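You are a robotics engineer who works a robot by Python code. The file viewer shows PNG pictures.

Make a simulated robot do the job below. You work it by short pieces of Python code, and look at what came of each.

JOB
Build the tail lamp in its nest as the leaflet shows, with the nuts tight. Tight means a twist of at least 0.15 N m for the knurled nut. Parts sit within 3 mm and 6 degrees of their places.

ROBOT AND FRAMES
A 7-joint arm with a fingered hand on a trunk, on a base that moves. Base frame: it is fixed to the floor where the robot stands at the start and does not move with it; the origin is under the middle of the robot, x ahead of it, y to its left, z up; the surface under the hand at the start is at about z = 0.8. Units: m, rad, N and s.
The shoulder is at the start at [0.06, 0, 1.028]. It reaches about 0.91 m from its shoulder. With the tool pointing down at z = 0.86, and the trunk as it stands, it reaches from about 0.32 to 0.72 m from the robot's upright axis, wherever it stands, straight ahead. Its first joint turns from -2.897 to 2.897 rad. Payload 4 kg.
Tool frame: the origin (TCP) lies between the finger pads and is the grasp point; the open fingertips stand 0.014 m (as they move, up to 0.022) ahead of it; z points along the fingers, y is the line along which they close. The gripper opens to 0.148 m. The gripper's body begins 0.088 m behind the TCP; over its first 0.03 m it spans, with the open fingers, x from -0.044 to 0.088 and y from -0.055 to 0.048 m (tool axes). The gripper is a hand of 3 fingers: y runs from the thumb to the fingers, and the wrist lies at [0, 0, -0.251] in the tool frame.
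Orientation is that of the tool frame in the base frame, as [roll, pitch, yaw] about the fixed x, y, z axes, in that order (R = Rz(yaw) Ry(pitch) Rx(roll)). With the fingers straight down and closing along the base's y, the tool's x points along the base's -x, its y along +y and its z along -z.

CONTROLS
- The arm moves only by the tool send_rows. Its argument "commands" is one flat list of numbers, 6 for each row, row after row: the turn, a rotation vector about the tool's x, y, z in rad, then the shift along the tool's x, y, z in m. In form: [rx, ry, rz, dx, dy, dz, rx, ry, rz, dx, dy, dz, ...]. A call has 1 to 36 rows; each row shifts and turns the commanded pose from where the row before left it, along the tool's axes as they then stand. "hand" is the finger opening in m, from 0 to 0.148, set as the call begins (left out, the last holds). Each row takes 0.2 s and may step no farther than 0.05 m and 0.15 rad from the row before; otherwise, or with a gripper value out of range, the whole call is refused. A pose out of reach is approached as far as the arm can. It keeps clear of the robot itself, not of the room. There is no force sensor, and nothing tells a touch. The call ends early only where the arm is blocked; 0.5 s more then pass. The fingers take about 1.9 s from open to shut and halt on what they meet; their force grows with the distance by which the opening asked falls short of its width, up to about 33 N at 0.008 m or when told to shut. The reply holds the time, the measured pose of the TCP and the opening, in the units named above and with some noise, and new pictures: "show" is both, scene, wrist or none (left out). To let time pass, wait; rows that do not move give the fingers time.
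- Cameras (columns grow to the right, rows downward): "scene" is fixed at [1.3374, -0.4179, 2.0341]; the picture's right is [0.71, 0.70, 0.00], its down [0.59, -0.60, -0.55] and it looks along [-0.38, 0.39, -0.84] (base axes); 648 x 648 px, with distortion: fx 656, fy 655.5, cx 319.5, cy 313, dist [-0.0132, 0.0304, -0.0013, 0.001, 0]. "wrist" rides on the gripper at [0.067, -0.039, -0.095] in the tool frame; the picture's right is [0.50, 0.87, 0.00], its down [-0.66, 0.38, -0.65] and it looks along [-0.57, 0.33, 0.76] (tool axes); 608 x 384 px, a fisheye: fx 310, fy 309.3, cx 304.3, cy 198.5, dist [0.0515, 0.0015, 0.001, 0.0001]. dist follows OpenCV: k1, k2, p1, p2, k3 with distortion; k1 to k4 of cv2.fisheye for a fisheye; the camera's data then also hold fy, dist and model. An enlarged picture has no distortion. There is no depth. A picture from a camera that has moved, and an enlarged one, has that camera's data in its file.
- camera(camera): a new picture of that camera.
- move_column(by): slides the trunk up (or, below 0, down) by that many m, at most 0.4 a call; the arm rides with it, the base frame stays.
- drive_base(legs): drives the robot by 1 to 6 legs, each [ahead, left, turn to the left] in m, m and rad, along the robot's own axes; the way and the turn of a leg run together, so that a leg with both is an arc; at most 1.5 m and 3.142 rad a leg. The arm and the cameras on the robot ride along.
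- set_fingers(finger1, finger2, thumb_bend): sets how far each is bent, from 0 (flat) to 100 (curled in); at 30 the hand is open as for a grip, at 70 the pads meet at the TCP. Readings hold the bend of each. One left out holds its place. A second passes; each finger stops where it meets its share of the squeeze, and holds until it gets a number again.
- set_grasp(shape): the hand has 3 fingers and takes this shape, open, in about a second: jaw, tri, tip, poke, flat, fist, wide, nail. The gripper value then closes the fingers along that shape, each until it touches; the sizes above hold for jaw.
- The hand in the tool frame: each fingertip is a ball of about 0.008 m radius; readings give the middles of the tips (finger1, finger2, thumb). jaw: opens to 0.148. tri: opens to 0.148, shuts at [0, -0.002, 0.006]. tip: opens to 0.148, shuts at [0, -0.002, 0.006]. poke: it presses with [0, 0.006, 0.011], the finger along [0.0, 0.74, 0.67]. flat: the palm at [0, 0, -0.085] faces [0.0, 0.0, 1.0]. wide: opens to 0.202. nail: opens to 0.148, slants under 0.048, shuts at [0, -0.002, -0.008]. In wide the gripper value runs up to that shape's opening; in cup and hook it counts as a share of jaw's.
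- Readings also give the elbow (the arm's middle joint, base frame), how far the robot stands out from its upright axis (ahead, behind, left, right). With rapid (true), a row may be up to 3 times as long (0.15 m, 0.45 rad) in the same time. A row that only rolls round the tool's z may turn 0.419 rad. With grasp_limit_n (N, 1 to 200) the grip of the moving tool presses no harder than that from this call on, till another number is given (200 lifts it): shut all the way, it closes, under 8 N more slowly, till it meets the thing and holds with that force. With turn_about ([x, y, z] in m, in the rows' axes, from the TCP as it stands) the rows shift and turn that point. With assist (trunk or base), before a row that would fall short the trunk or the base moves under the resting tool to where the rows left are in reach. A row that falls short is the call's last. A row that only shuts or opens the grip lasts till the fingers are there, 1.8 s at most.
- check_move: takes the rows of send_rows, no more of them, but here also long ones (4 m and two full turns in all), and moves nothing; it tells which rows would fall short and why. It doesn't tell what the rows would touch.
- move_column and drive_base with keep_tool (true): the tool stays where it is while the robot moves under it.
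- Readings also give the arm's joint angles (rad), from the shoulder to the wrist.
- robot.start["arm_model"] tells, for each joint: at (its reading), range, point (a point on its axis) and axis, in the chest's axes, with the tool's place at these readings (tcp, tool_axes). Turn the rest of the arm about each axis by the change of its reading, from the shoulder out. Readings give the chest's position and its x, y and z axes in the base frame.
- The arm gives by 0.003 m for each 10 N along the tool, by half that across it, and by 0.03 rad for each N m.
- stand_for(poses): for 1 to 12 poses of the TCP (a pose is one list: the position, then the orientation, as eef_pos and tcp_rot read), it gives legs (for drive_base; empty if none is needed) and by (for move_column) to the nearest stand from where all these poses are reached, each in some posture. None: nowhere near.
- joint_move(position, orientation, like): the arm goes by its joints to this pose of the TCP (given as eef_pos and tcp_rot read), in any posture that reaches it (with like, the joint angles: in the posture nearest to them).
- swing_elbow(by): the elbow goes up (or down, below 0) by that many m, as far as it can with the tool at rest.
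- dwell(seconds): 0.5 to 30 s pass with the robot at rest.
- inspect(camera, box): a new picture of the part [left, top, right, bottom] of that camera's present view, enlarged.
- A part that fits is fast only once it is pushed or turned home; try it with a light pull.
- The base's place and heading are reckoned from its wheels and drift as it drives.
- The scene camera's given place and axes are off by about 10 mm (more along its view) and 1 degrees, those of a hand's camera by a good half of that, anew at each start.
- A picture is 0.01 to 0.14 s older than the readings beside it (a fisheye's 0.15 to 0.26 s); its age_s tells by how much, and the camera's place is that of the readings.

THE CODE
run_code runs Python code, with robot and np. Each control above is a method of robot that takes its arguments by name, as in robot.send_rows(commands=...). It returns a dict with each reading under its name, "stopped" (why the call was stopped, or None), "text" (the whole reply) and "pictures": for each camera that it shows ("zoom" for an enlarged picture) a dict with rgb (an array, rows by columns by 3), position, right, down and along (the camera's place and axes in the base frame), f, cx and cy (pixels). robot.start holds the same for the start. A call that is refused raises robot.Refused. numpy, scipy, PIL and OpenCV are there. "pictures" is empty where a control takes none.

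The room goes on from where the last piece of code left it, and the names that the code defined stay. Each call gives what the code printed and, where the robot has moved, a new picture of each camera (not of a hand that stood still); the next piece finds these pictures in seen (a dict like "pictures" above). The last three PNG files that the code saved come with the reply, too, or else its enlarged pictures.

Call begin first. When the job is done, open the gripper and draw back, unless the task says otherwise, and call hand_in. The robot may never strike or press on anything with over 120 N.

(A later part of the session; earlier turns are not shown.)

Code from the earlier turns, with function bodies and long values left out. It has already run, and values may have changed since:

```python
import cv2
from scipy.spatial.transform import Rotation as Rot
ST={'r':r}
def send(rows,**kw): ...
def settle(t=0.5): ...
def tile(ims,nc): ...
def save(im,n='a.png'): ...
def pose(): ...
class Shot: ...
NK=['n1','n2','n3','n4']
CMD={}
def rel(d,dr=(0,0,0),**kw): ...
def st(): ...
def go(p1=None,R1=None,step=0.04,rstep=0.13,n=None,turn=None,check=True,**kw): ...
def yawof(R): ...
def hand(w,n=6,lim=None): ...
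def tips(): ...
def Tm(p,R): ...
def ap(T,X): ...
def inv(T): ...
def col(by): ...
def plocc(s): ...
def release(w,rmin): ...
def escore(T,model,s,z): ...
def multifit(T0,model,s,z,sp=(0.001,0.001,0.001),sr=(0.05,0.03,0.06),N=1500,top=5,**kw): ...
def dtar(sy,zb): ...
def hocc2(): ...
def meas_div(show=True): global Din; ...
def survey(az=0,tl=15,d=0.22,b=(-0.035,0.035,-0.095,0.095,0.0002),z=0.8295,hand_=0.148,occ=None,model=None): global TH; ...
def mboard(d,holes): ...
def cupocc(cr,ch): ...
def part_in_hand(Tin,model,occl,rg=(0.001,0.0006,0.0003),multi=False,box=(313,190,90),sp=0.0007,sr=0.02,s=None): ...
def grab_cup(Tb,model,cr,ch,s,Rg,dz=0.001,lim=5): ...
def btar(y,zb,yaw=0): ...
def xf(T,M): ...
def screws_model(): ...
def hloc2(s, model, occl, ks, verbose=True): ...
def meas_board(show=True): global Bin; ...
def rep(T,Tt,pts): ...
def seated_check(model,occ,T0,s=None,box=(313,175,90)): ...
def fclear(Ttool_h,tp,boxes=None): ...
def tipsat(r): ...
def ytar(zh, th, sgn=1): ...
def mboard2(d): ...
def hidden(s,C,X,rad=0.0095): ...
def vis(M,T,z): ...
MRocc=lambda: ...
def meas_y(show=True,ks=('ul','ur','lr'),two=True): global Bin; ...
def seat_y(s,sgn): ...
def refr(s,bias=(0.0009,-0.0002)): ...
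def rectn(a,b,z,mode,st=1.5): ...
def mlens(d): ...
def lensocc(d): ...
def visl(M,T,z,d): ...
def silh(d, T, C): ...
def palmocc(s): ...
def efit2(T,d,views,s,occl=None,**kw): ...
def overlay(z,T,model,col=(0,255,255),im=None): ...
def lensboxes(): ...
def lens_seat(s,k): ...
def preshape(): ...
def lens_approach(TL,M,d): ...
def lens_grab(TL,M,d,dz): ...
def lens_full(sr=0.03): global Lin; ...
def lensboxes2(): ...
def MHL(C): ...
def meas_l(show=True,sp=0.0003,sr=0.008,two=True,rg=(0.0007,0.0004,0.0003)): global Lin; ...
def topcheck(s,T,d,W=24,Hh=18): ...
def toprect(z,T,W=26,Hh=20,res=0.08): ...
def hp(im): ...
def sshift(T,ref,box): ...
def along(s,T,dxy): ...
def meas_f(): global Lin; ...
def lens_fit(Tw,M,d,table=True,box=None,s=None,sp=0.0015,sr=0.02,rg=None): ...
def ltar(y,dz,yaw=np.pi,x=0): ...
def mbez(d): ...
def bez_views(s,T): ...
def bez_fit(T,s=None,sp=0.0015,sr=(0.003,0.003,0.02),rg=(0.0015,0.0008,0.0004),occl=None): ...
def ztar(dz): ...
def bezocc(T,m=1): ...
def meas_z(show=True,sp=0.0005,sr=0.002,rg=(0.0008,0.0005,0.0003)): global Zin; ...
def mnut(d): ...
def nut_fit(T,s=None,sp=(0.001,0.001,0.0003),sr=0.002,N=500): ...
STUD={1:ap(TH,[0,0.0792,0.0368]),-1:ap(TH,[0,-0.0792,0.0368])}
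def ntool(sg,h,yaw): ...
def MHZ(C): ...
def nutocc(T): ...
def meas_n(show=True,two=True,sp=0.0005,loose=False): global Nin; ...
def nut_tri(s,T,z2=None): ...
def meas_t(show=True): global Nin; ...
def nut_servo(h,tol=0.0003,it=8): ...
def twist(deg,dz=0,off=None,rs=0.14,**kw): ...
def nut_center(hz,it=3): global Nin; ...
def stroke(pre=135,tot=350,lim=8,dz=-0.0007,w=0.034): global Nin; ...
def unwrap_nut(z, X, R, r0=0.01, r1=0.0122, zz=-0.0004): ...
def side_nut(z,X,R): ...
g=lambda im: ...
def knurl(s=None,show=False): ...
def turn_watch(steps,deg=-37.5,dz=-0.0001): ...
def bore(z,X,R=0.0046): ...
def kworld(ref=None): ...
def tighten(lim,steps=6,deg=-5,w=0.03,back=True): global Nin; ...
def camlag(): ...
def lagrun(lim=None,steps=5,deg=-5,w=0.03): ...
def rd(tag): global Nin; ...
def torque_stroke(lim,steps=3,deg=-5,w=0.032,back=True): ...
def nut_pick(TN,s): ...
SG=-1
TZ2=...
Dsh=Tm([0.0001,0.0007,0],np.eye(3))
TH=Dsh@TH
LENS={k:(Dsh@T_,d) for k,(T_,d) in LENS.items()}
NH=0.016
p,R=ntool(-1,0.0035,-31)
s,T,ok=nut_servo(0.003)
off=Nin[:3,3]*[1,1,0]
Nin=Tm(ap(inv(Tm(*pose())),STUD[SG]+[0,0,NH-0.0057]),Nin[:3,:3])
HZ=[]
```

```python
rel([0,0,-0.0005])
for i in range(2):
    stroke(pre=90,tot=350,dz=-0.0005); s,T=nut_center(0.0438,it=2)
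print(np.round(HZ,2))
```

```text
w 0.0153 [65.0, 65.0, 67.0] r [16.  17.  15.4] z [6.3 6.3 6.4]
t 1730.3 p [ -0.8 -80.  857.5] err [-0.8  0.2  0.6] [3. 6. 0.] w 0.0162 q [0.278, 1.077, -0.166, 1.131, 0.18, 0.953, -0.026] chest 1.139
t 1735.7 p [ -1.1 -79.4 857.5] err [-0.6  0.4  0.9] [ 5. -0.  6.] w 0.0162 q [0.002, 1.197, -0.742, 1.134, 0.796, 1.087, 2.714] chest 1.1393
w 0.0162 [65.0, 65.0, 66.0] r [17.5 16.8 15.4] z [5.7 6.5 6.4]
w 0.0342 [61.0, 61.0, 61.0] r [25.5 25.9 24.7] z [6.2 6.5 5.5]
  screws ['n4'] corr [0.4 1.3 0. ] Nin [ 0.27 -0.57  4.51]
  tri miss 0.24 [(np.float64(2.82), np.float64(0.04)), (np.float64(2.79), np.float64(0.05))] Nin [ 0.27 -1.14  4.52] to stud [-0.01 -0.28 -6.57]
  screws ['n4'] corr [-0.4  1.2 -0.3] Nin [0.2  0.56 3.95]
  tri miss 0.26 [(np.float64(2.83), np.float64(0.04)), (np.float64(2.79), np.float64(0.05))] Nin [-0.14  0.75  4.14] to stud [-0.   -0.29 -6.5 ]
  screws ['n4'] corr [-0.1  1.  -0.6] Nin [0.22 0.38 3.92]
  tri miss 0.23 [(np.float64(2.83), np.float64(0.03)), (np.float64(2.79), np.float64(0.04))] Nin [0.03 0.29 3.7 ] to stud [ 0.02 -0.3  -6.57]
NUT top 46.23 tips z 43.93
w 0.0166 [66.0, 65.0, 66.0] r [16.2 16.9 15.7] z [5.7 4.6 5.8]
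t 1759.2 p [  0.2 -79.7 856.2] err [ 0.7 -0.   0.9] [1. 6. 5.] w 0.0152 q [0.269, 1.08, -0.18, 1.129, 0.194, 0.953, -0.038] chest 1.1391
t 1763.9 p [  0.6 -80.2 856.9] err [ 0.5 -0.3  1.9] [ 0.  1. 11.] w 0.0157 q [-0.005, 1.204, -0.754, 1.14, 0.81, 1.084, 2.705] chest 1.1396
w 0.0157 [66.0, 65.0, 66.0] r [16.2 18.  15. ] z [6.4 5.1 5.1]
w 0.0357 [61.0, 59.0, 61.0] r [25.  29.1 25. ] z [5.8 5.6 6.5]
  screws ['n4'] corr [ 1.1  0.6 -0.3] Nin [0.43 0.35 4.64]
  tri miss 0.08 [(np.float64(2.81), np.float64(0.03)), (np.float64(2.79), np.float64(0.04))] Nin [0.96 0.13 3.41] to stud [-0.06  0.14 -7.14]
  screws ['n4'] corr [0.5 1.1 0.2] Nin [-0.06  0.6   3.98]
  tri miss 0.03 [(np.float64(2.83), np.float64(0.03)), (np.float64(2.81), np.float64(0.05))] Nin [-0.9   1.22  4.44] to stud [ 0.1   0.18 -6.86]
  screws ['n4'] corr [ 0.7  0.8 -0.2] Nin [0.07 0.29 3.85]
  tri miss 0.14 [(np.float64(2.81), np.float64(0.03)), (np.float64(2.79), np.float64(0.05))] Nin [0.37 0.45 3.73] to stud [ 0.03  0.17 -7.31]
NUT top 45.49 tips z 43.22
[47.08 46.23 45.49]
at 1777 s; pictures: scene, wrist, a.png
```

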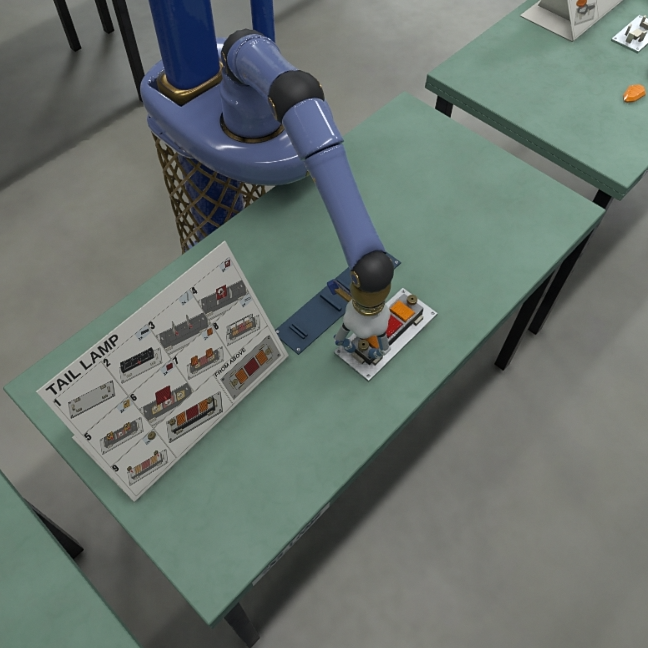

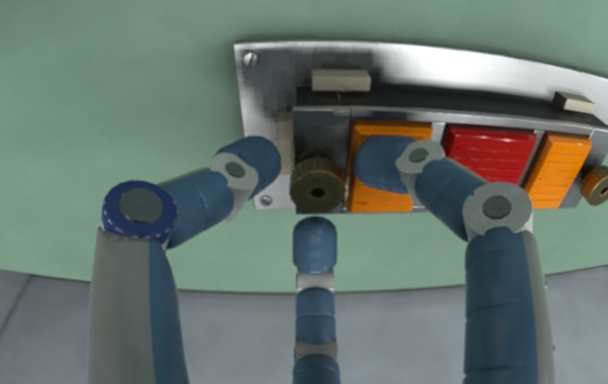

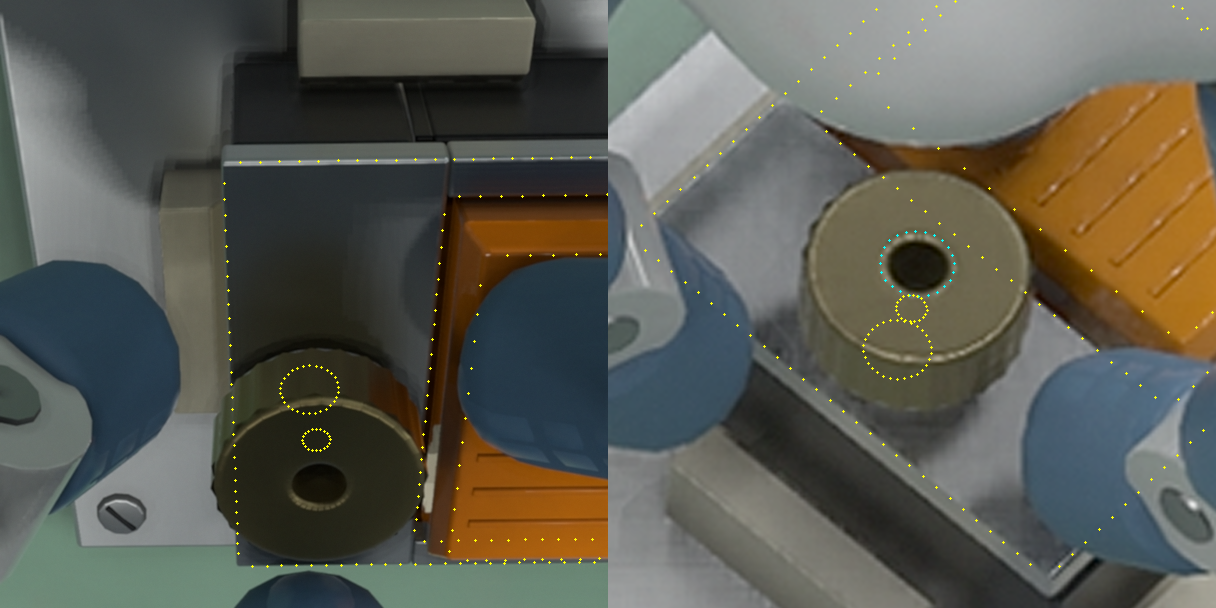

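```python
s,e,d,ks=camlag(); print(d, 'tips z cmd',(CMD['p'][2]-0.006-TH[2,3])*1e3)
rel([0,0,TH[2,3]+0.0436+0.006-CMD['p'][2]]); Nin=Tm([Nin[0,3],Nin[1,3],0.0042],Nin[:3,:3])
twist(90); hand(0.0,6,lim=8); P=turn_watch(9,dz=-0.00005); tips()
```

```text
[-0.27114193 -0.04124975  1.12005178] tips z cmd 42.20139071487539
w 0.0161 [64.0, 66.0, 67.0] r [18.6 14.7 14.1] z [5.5 5.5 5.8]
0 yaw 59 phase 12.5 amp 0.106 nut [1.7 1.6 4.2] rot err 6 q7 -2.726
1 yaw 21 phase 4.3 amp 0.104 nut [2.2 1.1 4.2] rot err 12 q7 -2.142
2 yaw -16 phase 1.8 amp 0.099 nut [1.4 0.7 4.2] rot err 9 q7 -1.564
3 yaw -54 phase 1.5 amp 0.071 nut [0.8 0.7 4.2] rot err 9 q7 -0.99
4 yaw -91 phase 4.3 amp 0.064 nut [0.8 1.3 4.2] rot err 9 q7 -0.417
5 yaw -129 phase 5.5 amp 0.058 nut [0.9 2.5 4.2] rot err 7 q7 0.147
6 yaw -166 phase 10.8 amp 0.066 nut [2.  3.3 4.2] rot err 14 q7 0.723
7 yaw 156 phase 10.4 amp 0.070 nut [1.8 2.6 4.2] rot err 11 q7 1.312
8 yaw 119 phase 13.0 amp 0.090 nut [1.7 2.8 4.2] rot err 14 q7 1.904
9 yaw 81 phase 14.6 amp 0.114 nut [2.1 2.4 4.2] rot err 15 q7 2.506
w 0.016 [64.0, 67.0, 67.0] r [17.8 15.  11.7] z [6.3 4.1 6. ]
at 1806 s; pictures: scene, wrist, a.png
```

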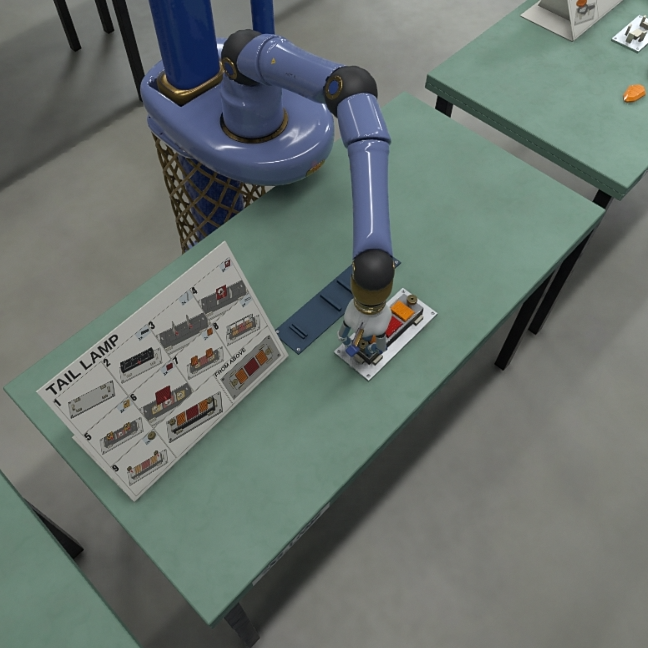

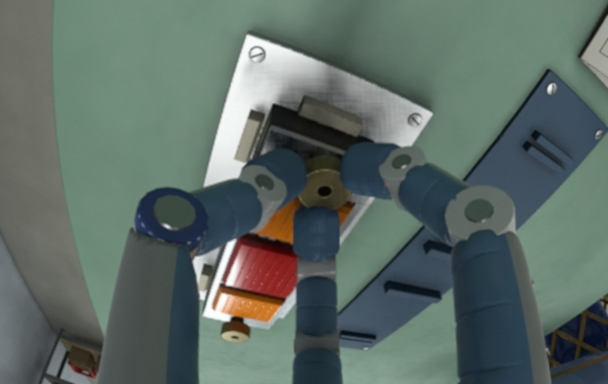

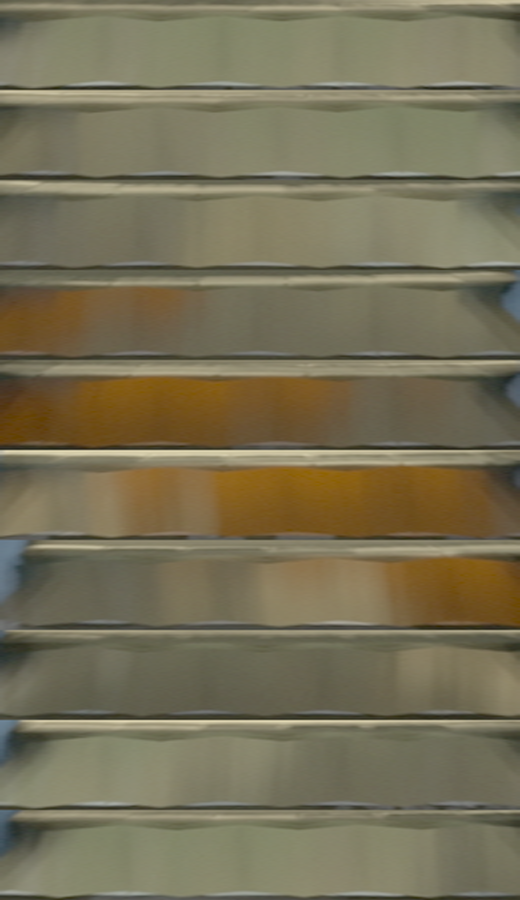

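```python
release(0.036,21.5); rel([0,0,0.002]); twist(56,off=[0,0,0]); print(np.degrees(yawof(CMD['R'])))
NX=STUD[-1]+[0.0,0.0001,0.008]
s,e,d,ks=camlag(); b=bore((s.zoom('n',NX,0.04),s.z['n'])[1],NX-[0,0,0.00065]); print((b[0]-NX)*1e3,ks); 
rel(np.r_[NX[:2],TH[2,3]+0.0425+0.006]-s.p,hand=0.027); send([[0]*6]*3)
KN=dict(prev=None,tot=0); s,e=rd('open '); print('tips z %.1f'%((s.p[2]-0.006-TH[2,3])*1e3))
torque_stroke(25,steps=5,back=False)
```

```text
w 0.0355 [60.0, 60.0, 60.0] r [26.3 25.6 25.7] z [6.  5.3 6.4]
137.49999999999997
[-0.28970166 -0.55507267 -0.65      ] ['n4']
open  yaw 137 nut 0.0 (0.08) lag [ 1.5 -1.4  7.2] d [-0.2  0.8  1.2] 1 r [20.8 20.7 22.1] z [5.6 5.2 6.2] X [ 1.4 -0.7  3.9]
tips z 42.7
shut  yaw 137 nut -0.0 (0.08) lag [ 0.8 -0.7  6.9] d [-0.1  0.8  0.5] 2 r [15.6 15.3 14.5] z [4.8 5.2 4.1] X [ 1.4 -0.7  3.2]
turn  yaw 132 nut -0.1 (0.08) lag [ 0.5 -0.3 12.7] d [-0.1  0.9  1. ] 1 r [16.2 15.  15.7] z [6.5 5.  4.9] X [ 1.4 -0.6  3.7]
turn  yaw 127 nut -1.1 (0.09) lag [-1.7 -0.  10. ] d [0.  1.2 0.8] 1 r [16.4 13.8 15.5] z [5.8 4.9 5.5] X [ 1.8 -0.   3.5]
turn  yaw 122 nut -6.0 (0.09) lag [-2.4  1.4 10.3] d [-0.1  1.3  1. ] 1 r [16.4 13.8 15.5] z [5.8 4.9 5.5] X [1.7 0.1 3.7]
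turn  yaw 117 nut -9.3 (0.10) lag [-4.3  2.  15.9] d [0.1 1.5 0.7] 2 r [16.4 13.6 15.5] z [5.8 5.3 5.5] X [1.9 0.1 3.5]
turn  yaw 112 nut -14.7 (0.10) lag [ 0.4 -3.7 14.5] d [0.7 1.4 1. ] 3 r [16.4 13.6 15.5] z [5.8 5.3 5.5] X [1.6 0.4 3.7]
w 0.032 [61.0, 61.0, 61.0] r [24.4 23.5 24.3] z [5.3 5.4 6.2]
freed yaw 112 nut -14.3 (0.10) lag [ 1.2 -5.2 11.9] d [0.8 0.7 1.6] 3 r [24.4 23.5 24.3] z [5.3 5.4 6.2] X [1.1 0.1 4.4]
SPRING-BACK 2.5 mrad -> 0.08 Nm
at 1829 s; pictures: scene, wrist, a.png
```

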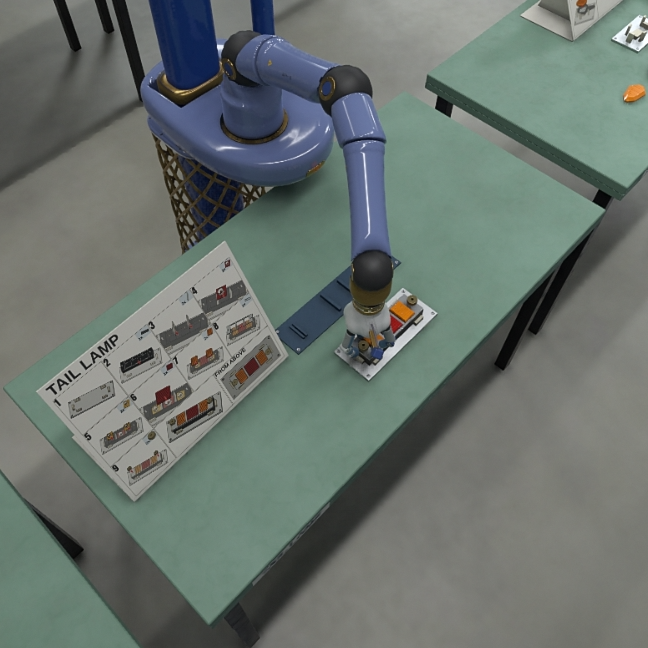

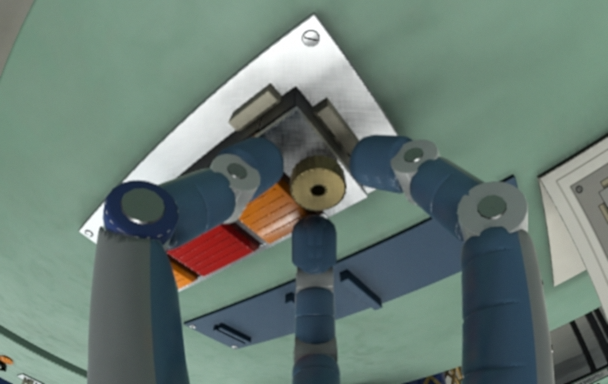

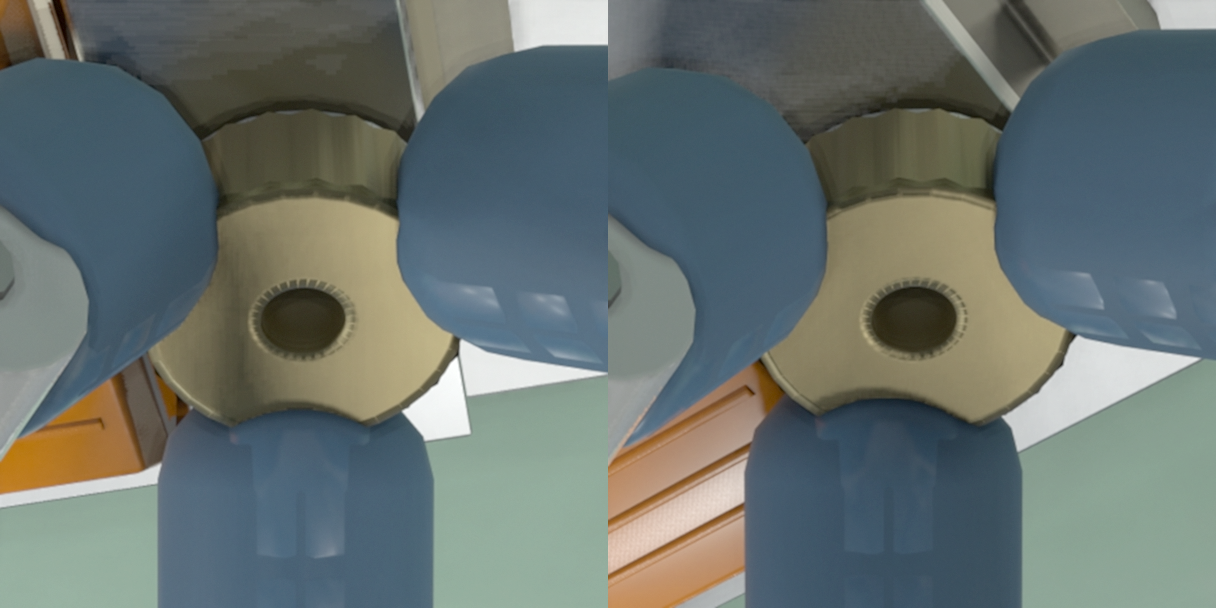

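```python
FB=[(0,280,104,384),(504,280,608,384),(504,160,608,264)]
def farshot():
    settle(); out=[]
    for b in FB:
        r=robot.inspect(camera='wrist',box=list(b)); out.append(r['pictures']['zoom'])
    return out
def farrot(A,B,use=(0,1)):
    D0,D1=[],[]
    for i in use:
        a,b=A[i],B[i]; g=[cv2.GaussianBlur(cv2.cvtColor(x['rgb'],cv2.COLOR_RGB2GRAY),(0,0),1) for x in (a,b)]
        rgb=a['rgb'].astype(int); m=np.ones(g[0].shape,np.uint8)*255
        if i==0: m[:,330:]=0
        else: m[:,:330]=0
        p=cv2.goodFeaturesToTrack(g[0],80,0.03,10,mask=m)
        if p is None: continue
        q,ok,_=cv2.calcOpticalFlowPyrLK(g[0],g[1],p,None,winSize=(41,41),maxLevel=3); p=p[ok[:,0]==1,0]; q=q[ok[:,0]==1,0]; d=q-p; k=np.linalg.norm(d-np.median(d,0),axis=1)<2
        # axes of this zoom in the tool frame
        Rt=Rot.from_euler('xyz',ST['r']['tcp_rot']).as_matrix().T@np.array([b['right'],b['down'],b['along']]).T
        for P,D in ((p[k],D0),(q[k],D1)):
            v=np.c_[(P[:,0]-a['cx'])/a['f'],(P[:,1]-a['cy'])/a['f'],np.ones(len(P))]@Rt.T; D+=list(v/np.linalg.norm(v,axis=1)[:,None])
        print('   far',i,k.sum(),np.median(d,0).round(2),end='')
    r,rms=Rot.align_vectors(np.array(D0),np.array(D1)); return r.as_rotvec()*1e3
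def torque_stroke(lim,steps=3,deg=-5,w=0.032,back=True):
    send([[0]*6]*7,hand=0.0,grasp_limit_n=lim); s,e=rd('shut '); a=s.z['n']['rgb']
    for k in range(steps): twist(deg,off=[0,0,0]); s,e1=rd('turn ')
    A=farshot(); release(w,21); B=farshot(); fr=farrot(A,B)
    s,e2=rd('freed'); print('SPRING-BACK screws %.1f mrad, far %s -> %.2f Nm'%(e1[2]-e2[2],fr.round(1),fr[2]/30))
    if back: twist(-deg*steps,off=[0,0,0])
    save(tile([cv2.resize(x['rgb'],(400,400)) for x in A[:2]+B[:2]],4))
rel([0.0004,-0.0008,0]); twist(22,off=[0,0,0]); hand(0.027,4); rd('open '); torque_stroke(25,steps=6,back=False)
```

```text
w 0.0269 [63.0, 63.0, 63.0] r [21.8 21.  19.7] z [4.5 5.8 5.1]
open  yaw 134 nut -14.2 (0.08) lag [-4.3  3.7  9.3] d [-0.2 -1.1  2.2] 1 r [21.8 21.  21.3] z [4.5 5.8 6.5] X [-1.5 -2.4  4.9]
shut  yaw 134 nut -14.4 (0.07) lag [-2.2  2.9 10.1] d [ 0.1  0.2 -0.4] 2 r [15.5 15.8 14.9] z [5.2 4.8 6.3] X [-0.8 -0.6  2.3]
turn  yaw 129 nut -14.9 (0.09) lag [-2.6  2.4  7.6] d [ 0.1  0.6 -0.3] 1 r [14.3 16.2 14.9] z [5.7 5.7 6.3] X [-0.7 -0.7  2.4]
turn  yaw 124 nut -18.7 (0.09) lag [-0.9  2.7 10.6] d [ 0.4  0.3 -0.6] 1 r [13.8 16.2 14.9] z [5.  5.7 6.3] X [-0.7 -0.9  2.1]
turn  yaw 119 nut -23.4 (0.10) lag [ 0.1  1.  11.1] d [0.1 0.5 0. ] 2 r [14.2 16.2 16. ] z [5.  5.7 4.1] X [-1.  -0.9  2.8]
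turn  yaw 114 nut -28.9 (0.11) lag [-0.   0.1  9.7] d [0.2 0.4 1. ] 2 r [14.2 14.5 16. ] z [5.  4.8 4.1] X [-1.7 -1.   3.8]
turn  yaw 109 nut -34.2 (0.11) lag [ 0.   0.7 10.8] d [0.2 0.4 0.8] 4 r [14.4 14.5 16. ] z [4.7 4.8 4.1] X [-1.7 -1.   3.5]
turn  yaw 104 nut -38.8 (0.12) lag [ 0.4  0.1 12. ] d [0.1 0.5 1.4] 5 r [15.1 14.5 16. ] z [4.9 4.8 4.1] X [-2.1 -0.9  4.2]
w 0.0327 [61.0, 62.0, 61.0] r [24.6 23.2 23.8] z [5.7 6.1 5.9]
   far 0 45 [6.28 0.06]   far 1 47 [5.63 0.16]freed yaw 104 nut -38.0 (0.11) lag [0.6 0.1 8.9] d [0.5 0.4 1.6] 5 r [24.6 23.2 23.8] z [5.7 6.1 5.9] X [-0.8 -0.6  4.4]
SPRING-BACK screws 3.1 mrad, far [ 0.4 -0.3  2.9] -> 0.10 Nm
at 1851 s; pictures: scene, wrist, a.png
```

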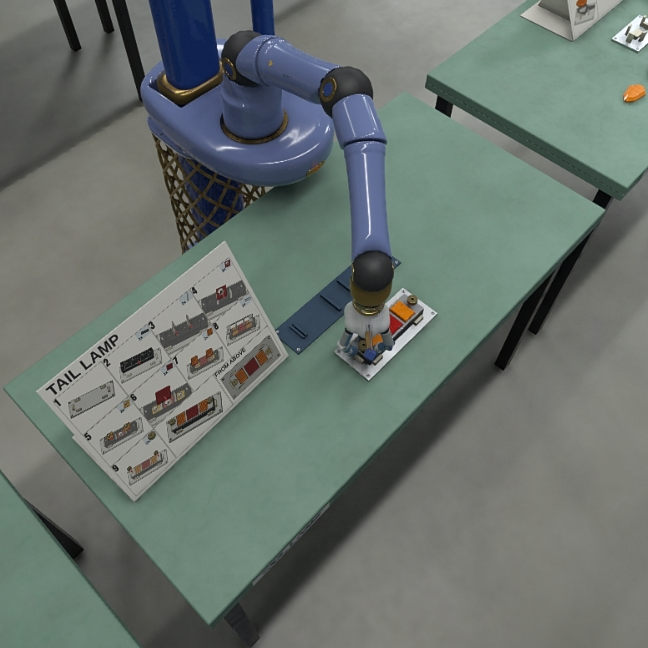

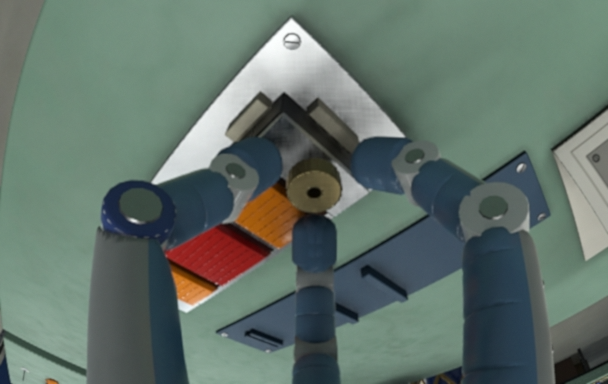

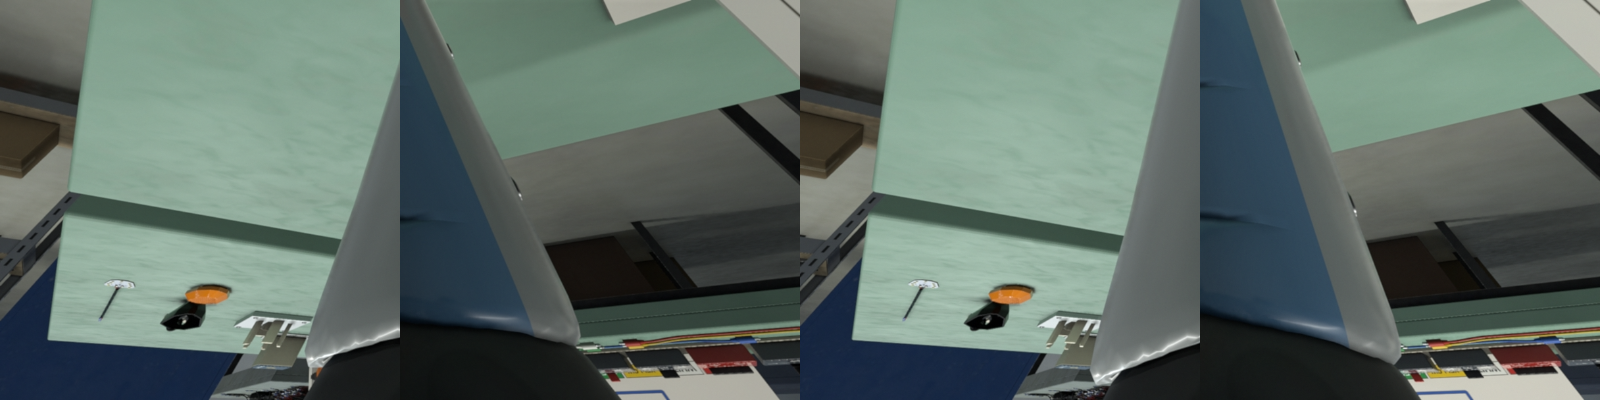

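```python
rel([0,0.0005,0.0012]); twist(30,off=[0,0,0]); hand(0.027,4); s,e=rd('open '); print('tips z %.1f'%((s.p[2]-0.006-TH[2,3])*1e3)); torque_stroke(25,steps=6,back=False)
```

```text
w 0.0272 [65.0, 65.0, 62.0] r [17.4 17.8 20.5] z [4.6 5.4 4.8]
open  yaw 134 nut -38.1 (0.08) lag [-1.8  1.4 11.1] d [0.7 0.7 1.4] 1 r [22.  20.1 21.2] z [6.2 6.1 6.4] X [-0.3  0.   5.4]
tips z 44.2
shut  yaw 134 nut -39.2 (0.08) lag [-1.9  1.6 10.9] d [0.6 0.7 1. ] 1 r [16.5 15.8 15.1] z [5.6 5.6 4.7] X [-0.3  0.4  5. ]
turn  yaw 129 nut -39.2 (0.09) lag [-1.8  2.3  9.4] d [0.7 1.1 1.4] 1 r [15.9 14.9 15.1] z [5.1 5.2 3.8] X [0.2 1.  5.4]
turn  yaw 124 nut -44.8 (0.08) lag [-0.7  3.5  9.6] d [0.4 1.  0.6] 1 r [16.1 13.6 15.1] z [4.8 4.6 3.8] X [0.5 0.6 4.5]
turn  yaw 119 nut -49.6 (0.10) lag [-1.8  2.9 10.4] d [0.4 1.2 0.2] 2 r [16.1 13.6 15.1] z [4.8 4.6 3.8] X [0.7 0.5 4.2]
turn  yaw 114 nut -54.0 (0.10) lag [-2.1  3.7 12.8] d [0.1 1.3 0.4] 2 r [16.1 13.6 15.1] z [4.8 4.6 3.8] X [0.7 0.6 4.3]
turn  yaw 109 nut -59.2 (0.11) lag [-1.4  1.2 13.8] d [0.3 1.4 1. ] 4 r [16.1 13.6 15.1] z [4.8 4.6 3.8] X [0.3 1.  5. ]
turn  yaw 104 nut -63.8 (0.11) lag [-1.2 -0.1 14.2] d [0.3 1.1 0.6] 5 r [16.1 13.6 15.1] z [4.8 4.6 3.8] X [0.4 0.7 4.5]
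w 0.0329 [62.0, 62.0, 61.0] r [22.9 23.4 22.9] z [5.8 4.1 4.4]
   far 0 39 [ 7.59 -0.43]   far 1 52 [ 6.03 -0.84]freed yaw 104 nut -62.8 (0.11) lag [-1.2  0.3 10.5] d [0.5 0.7 1.4] 5 r [22.9 23.4 22.9] z [5.8 4.1 4.4] X [0.6 0.5 5.4]
SPRING-BACK screws 3.7 mrad, far [-0.  -0.6  3.5] -> 0.12 Nm
at 1872 s; pictures: scene, wrist, a.png
```

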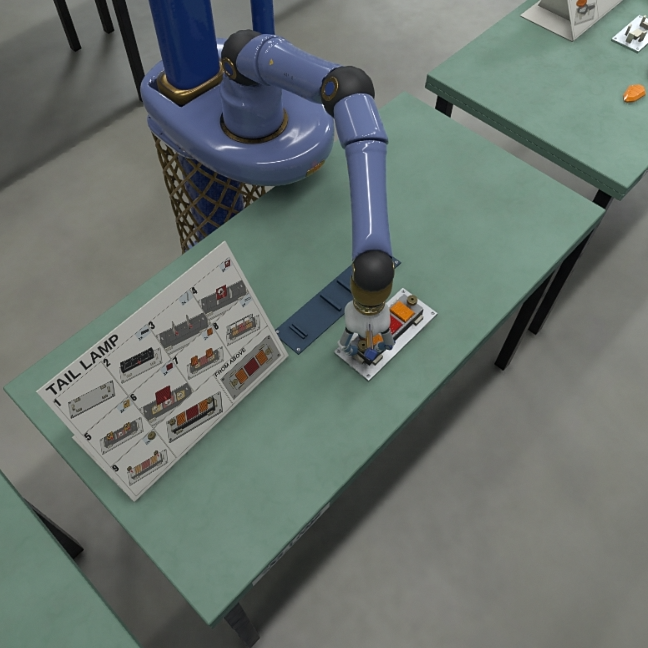

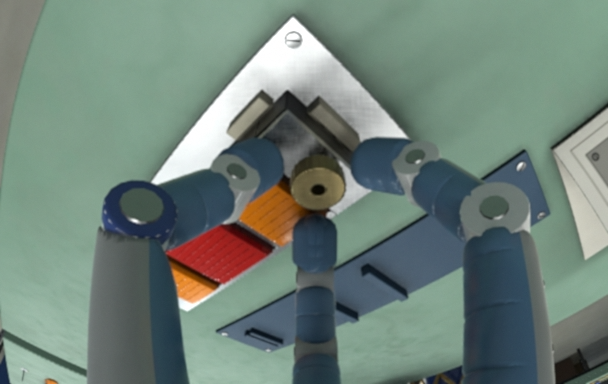

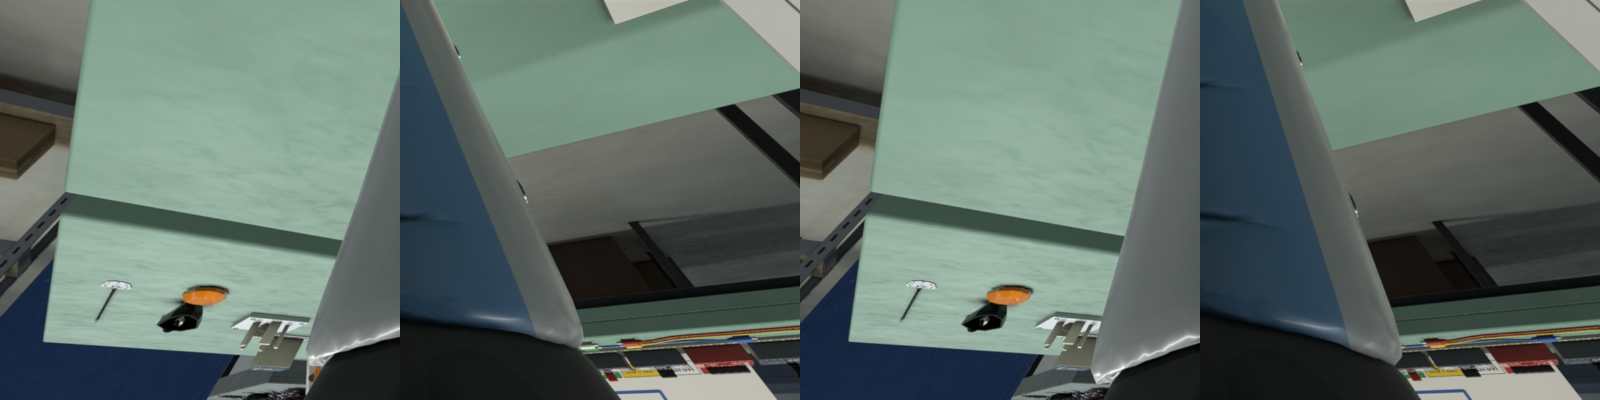

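```python
import inspect as _i
print(st())
print(tips())
print(NX, STUD)
```

```text
t 1872.2 p [  1.  -78.6 858.6] err [1.6 0.9 2.4] [-1.  3.  9.] w 0.0329 q [0.033, 1.166, -0.66, 1.136, 0.702, 1.056, 2.136] chest 1.1386
None
w 0.0329 [62.0, 62.0, 61.0] r [22.9 23.4 22.9] z [5.8 4.1 4.4]
[[ 19.6  11.9   5.8]
 [-19.9  12.3   4.1]
 [ -0.2 -22.9   4.4]]
[-0.00052552 -0.07880816  0.85229097] {1: array([-0.00051592,  0.07879184,  0.84429013]), -1: array([-0.00052552, -0.07890816,  0.84429097])}
at 1872 s; pictures: none, as the robot has not moved
```

```python
rel([0,0,-0.0013]); twist(30,off=[0,0,0]); hand(0.027,4); rd('open '); torque_stroke(25,steps=6,back=False)
```

```text
w 0.027 [62.0, 62.0, 63.0] r [22.  22.1 21. ] z [6.4 6.1 5.9]
open  yaw 134 nut -64.0 (0.07) lag [-2.  -0.4  7.2] d [-0.   0.5  1.9] 1 r [22.  22.1 21. ] z [6.4 6.1 5.9] X [-0.  -0.2  4.5]
shut  yaw 134 nut -63.4 (0.09) lag [-0.6  1.2  8.1] d [ 0.1  0.5 -0. ] 2 r [16.  14.8 13.9] z [4.2 4.7 4.8] X [0.3 0.7 2.6]
turn  yaw 129 nut -66.1 (0.08) lag [-0.7  2.7 11.8] d [0.9 0.8 2.3] 1 r [15.6 15.1 13.9] z [4.7 4.9 4.8] X [-1.4  1.9  4.9]
turn  yaw 124 nut -69.9 (0.08) lag [-4.3  4.5  8.4] d [-1.2  0.   2.2] 1 r [14.5 12.1 17.5] z [1.9 3.3 6. ] X [ 1.  -1.8  4.8]
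turn  yaw 119 nut -70.6 (0.09) lag [ 1.9  2.6 10.6] d [-2.5  1.4  5.1] 2 r [13.5  8.7 11.5] z [4.2 2.4 2.5] X [ 2.9 -2.4  7.8]
turn  yaw 114 nut -75.5 (0.10) lag [-1.9 -0.1 13.1] d [-2.5  1.6  5.3] 4 r [13.5  8.7 11.5] z [4.2 2.4 2.5] X [ 2.7 -2.4  7.9]
turn  yaw 109 nut -79.5 (0.10) lag [ 1.9  4.1 16. ] d [-2.3  1.9  5. ] 5 r [13.5  8.7 11.5] z [4.2 2.4 2.5] X [ 3.1 -2.4  7.7]
turn  yaw 104 nut -84.5 (0.11) lag [-1.2  0.7 12.6] d [-2.1  2.1  5.2] 6 r [13.5  8.7 11.5] z [4.2 2.4 2.5] X [ 3.  -2.4  7.8]
w 0.0317 [61.0, 61.0, 61.0] r [23.6 24.4 24. ] z [6.1 6.1 5.9]
   far 0 21 [4.43 7.64]   far 1 48 [10.73  6.97]freed yaw 104 nut -83.9 (0.11) lag [-2.7 -1.   9.1] d [0.4 0.7 1.9] 5 r [23.6 24.4 24. ] z [6.1 6.1 5.9] X [ 0.8 -0.3  4.5]
SPRING-BACK screws 3.5 mrad, far [2.6 4.8 3.6] -> 0.12 Nm
at 1893 s; pictures: scene, wrist, a.png
```

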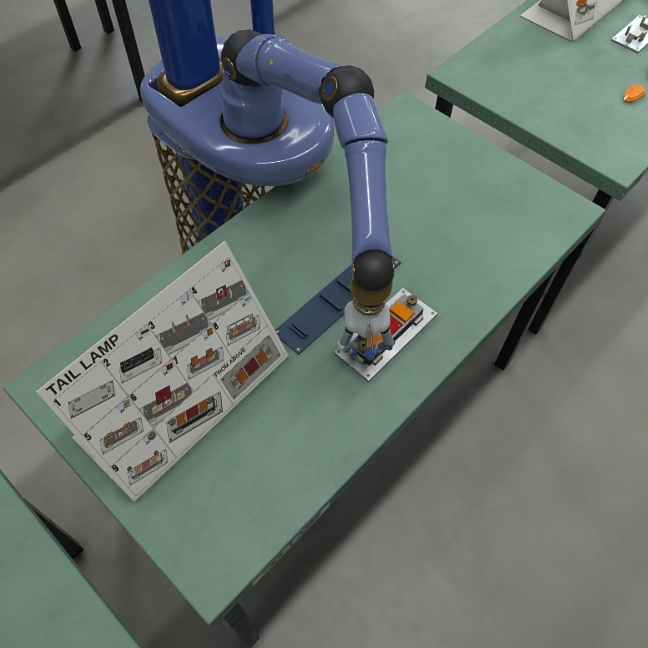

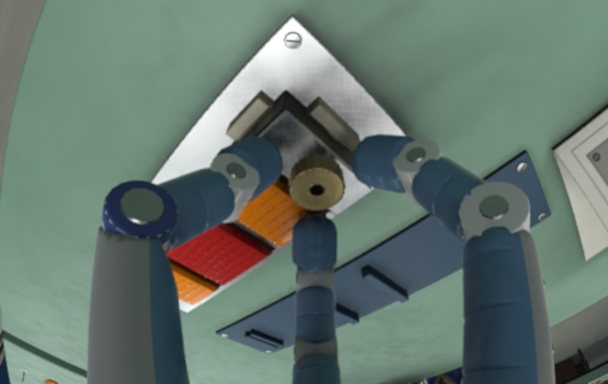

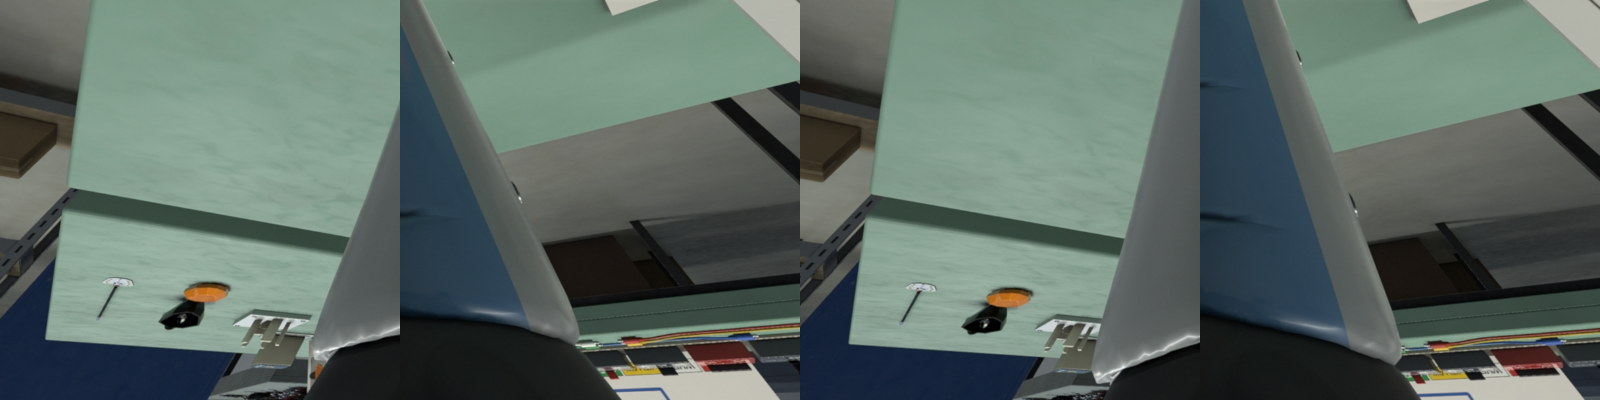

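```python
print(LENS)
s=Shot(); s.locate(NK+['r1','r2','r3','r4'],search=0.003,verbose=False)
z=s.zoom('n',NX,0.07)
save(s.z['n']['rgb'])
```

```text
{'r': (array([[-1.        , -0.00006059,  0.00002133, -0.00052097],
       [ 0.00006059, -1.        ,  0.00000531,  0.00059178],
       [ 0.00002133,  0.00000532,  1.        ,  0.83189055],
       [ 0.        ,  0.        ,  0.        ,  1.        ]]), array([27. , 27.1,  1.6, 23. , 23.9,  6.9, 21. , 21.7, 10.3])), 'a1': (array([[-1.        , -0.00006059,  0.00002133, -0.0005239 ],
       [ 0.00006059, -1.        ,  0.00000531, -0.04780822],
       [ 0.00002133,  0.00000532,  1.        ,  0.83189081],
       [ 0.        ,  0.        ,  0.        ,  1.        ]]), array([26.9, 20. ,  1.6, 23. , 16.7,  6.9, 21. , 14.5, 10.3])), 'a2': (array([[-0.9999609 ,  0.00555377,  0.00688168, -0.000516  ],
       [-0.0055737 , -0.99998032, -0.00288129,  0.0485512 ],
       [ 0.00686555, -0.00291953,  0.99997217,  0.83252305],
       [ 0.        ,  0.        ,  0.        ,  1.        ]]), array([26.9, 20. ,  1.6, 23. , 16.7,  6.9, 21. , 14.5, 10.3]))}
at 1893 s; pictures: scene, wrist, a.png
```

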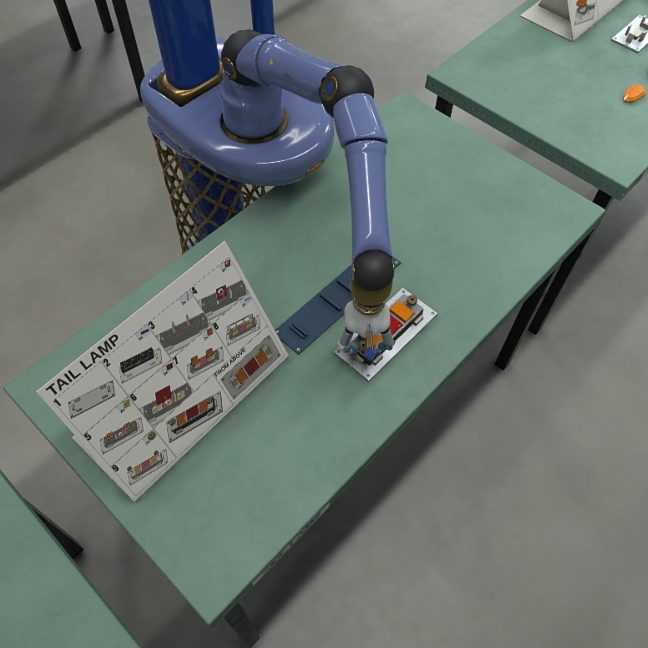

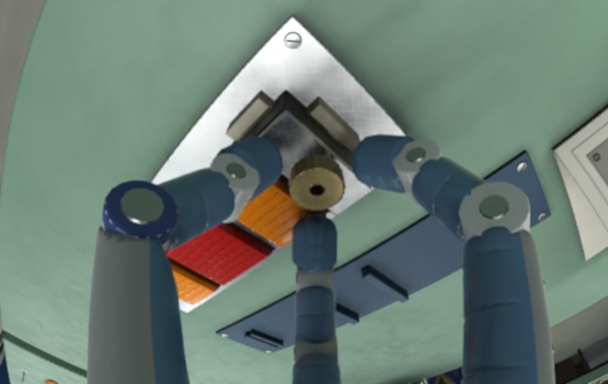

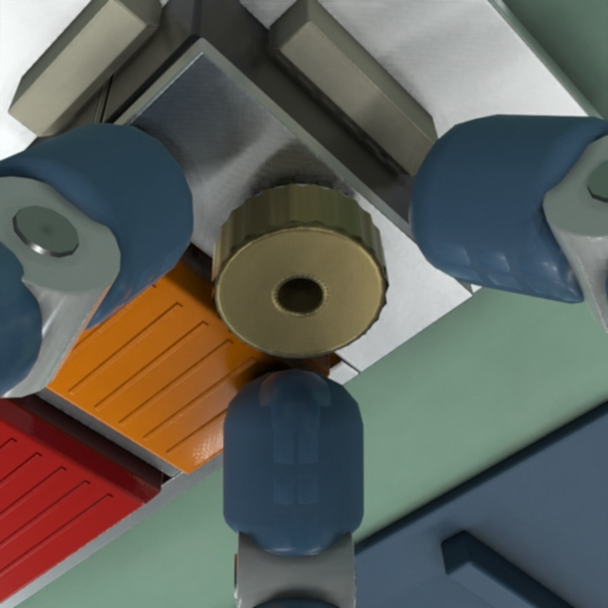

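```python
def torque_stroke2(lim,steps=6,deg=-5,w=0.024,rmin=18.3):
    send([[0]*6]*7,hand=0.0,grasp_limit_n=lim); s,e=rd('shut ')
    for k in range(steps): twist(deg,off=[0,0,0]); s,e1=rd('turn ')
    A=farshot(); release(w,rmin); B=farshot(); fr=farrot(A,B)
    s,e2=rd('freed'); print('SPRING-BACK screws %.1f mrad, far %s -> %.2f Nm'%(e1[2]-e2[2],fr.round(1),fr[2]/30))
    save(s.z['n']['rgb'])
twist(28,off=[0,0,0]); hand(0.023,4); rd('open '); rel([0,0,-0.002]); rd('low  ')
```

```text
w 0.0243 [69.0, 68.0, 64.0] r [13.2 15.  13. ] z [3.2 3.2 1.6]
open  yaw 132 nut -84.7 (0.07) lag [-4.9 -2.3 10.7] d [ 0.4 -0.   4.5] 1 r [12.9 15.5 16.6] z [2.  4.  4.7] X [ 0.  -0.4  7.2]
OFF [ 0.6 -1.2  6.4] [-5. -4.  8.] None
low   yaw 132 nut -84.1 (0.08) lag [-5.  -3.5  8.8] d [ 0.8 -0.6  6.8] 1 r [11.3 15.8 17.2] z [2.4 4.7 5.3] X [-0.9 -0.3  7.4]
at 1899 s; pictures: scene, wrist, 5497_zoom.png, 5498_zoom.png, 5499_zoom.png
```

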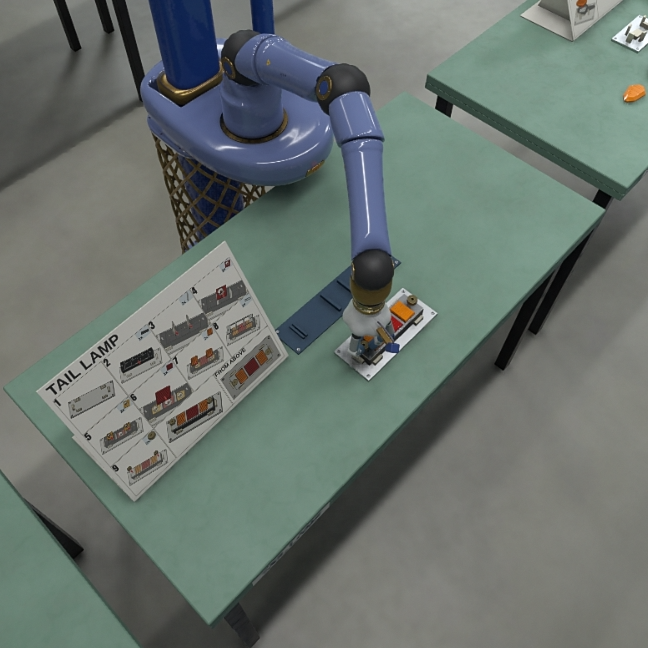

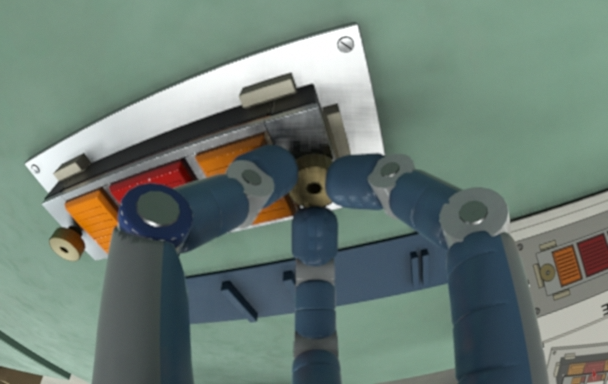

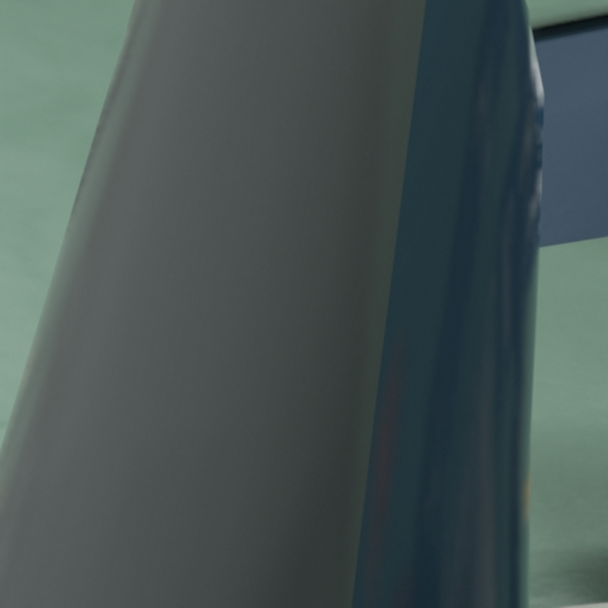

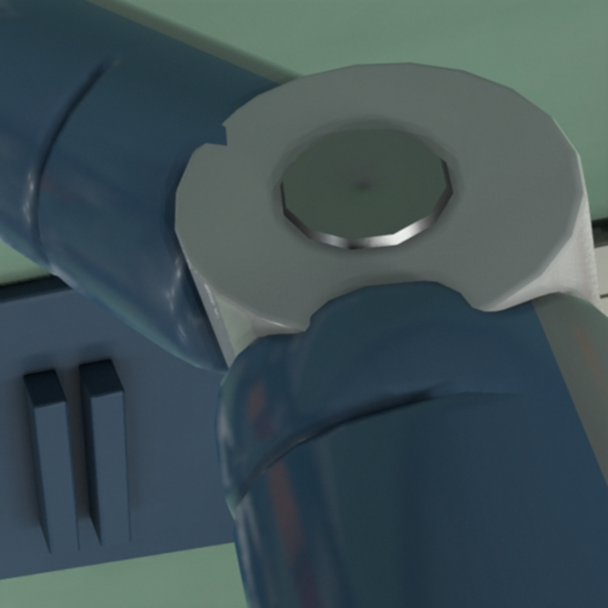

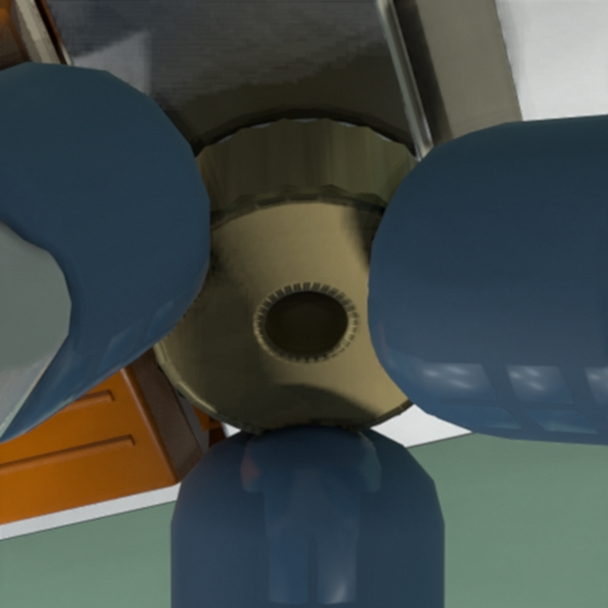

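```python
rel([0,0,0.002]); release(0.032,21); twist(-8,off=[0,0,0]); hand(0.028,4); rd('open '); rel([0,0,-0.002]); s,e=rd('low  '); save(s.z['n']['rgb'])
```

```text
OFF [-0.3 -1.1  6.5] [-5. -4.  8.] None
w 0.0327 [61.0, 62.0, 61.0] r [24.3 23.6 24.1] z [5.7 5.7 6.2]
w 0.0279 [63.0, 62.0, 62.0] r [21.7 21.4 21.5] z [5.1 6.1 5.2]
open  yaw 124 nut -84.0 (0.08) lag [-1.  -3.  11.6] d [ 0.6 -0.2  1.7] 1 r [21.7 21.4 22.3] z [5.1 6.1 5.7] X [-1.1 -0.7  4.4]
low   yaw 124 nut -84.4 (0.09) lag [-1.6 -3.8 10.7] d [ 0.9 -0.8  2.6] 1 r [21.7 21.4 22.3] z [5.1 6.1 5.7] X [-1.9 -1.   3.2]
at 1906 s; pictures: scene, wrist, a.png
```

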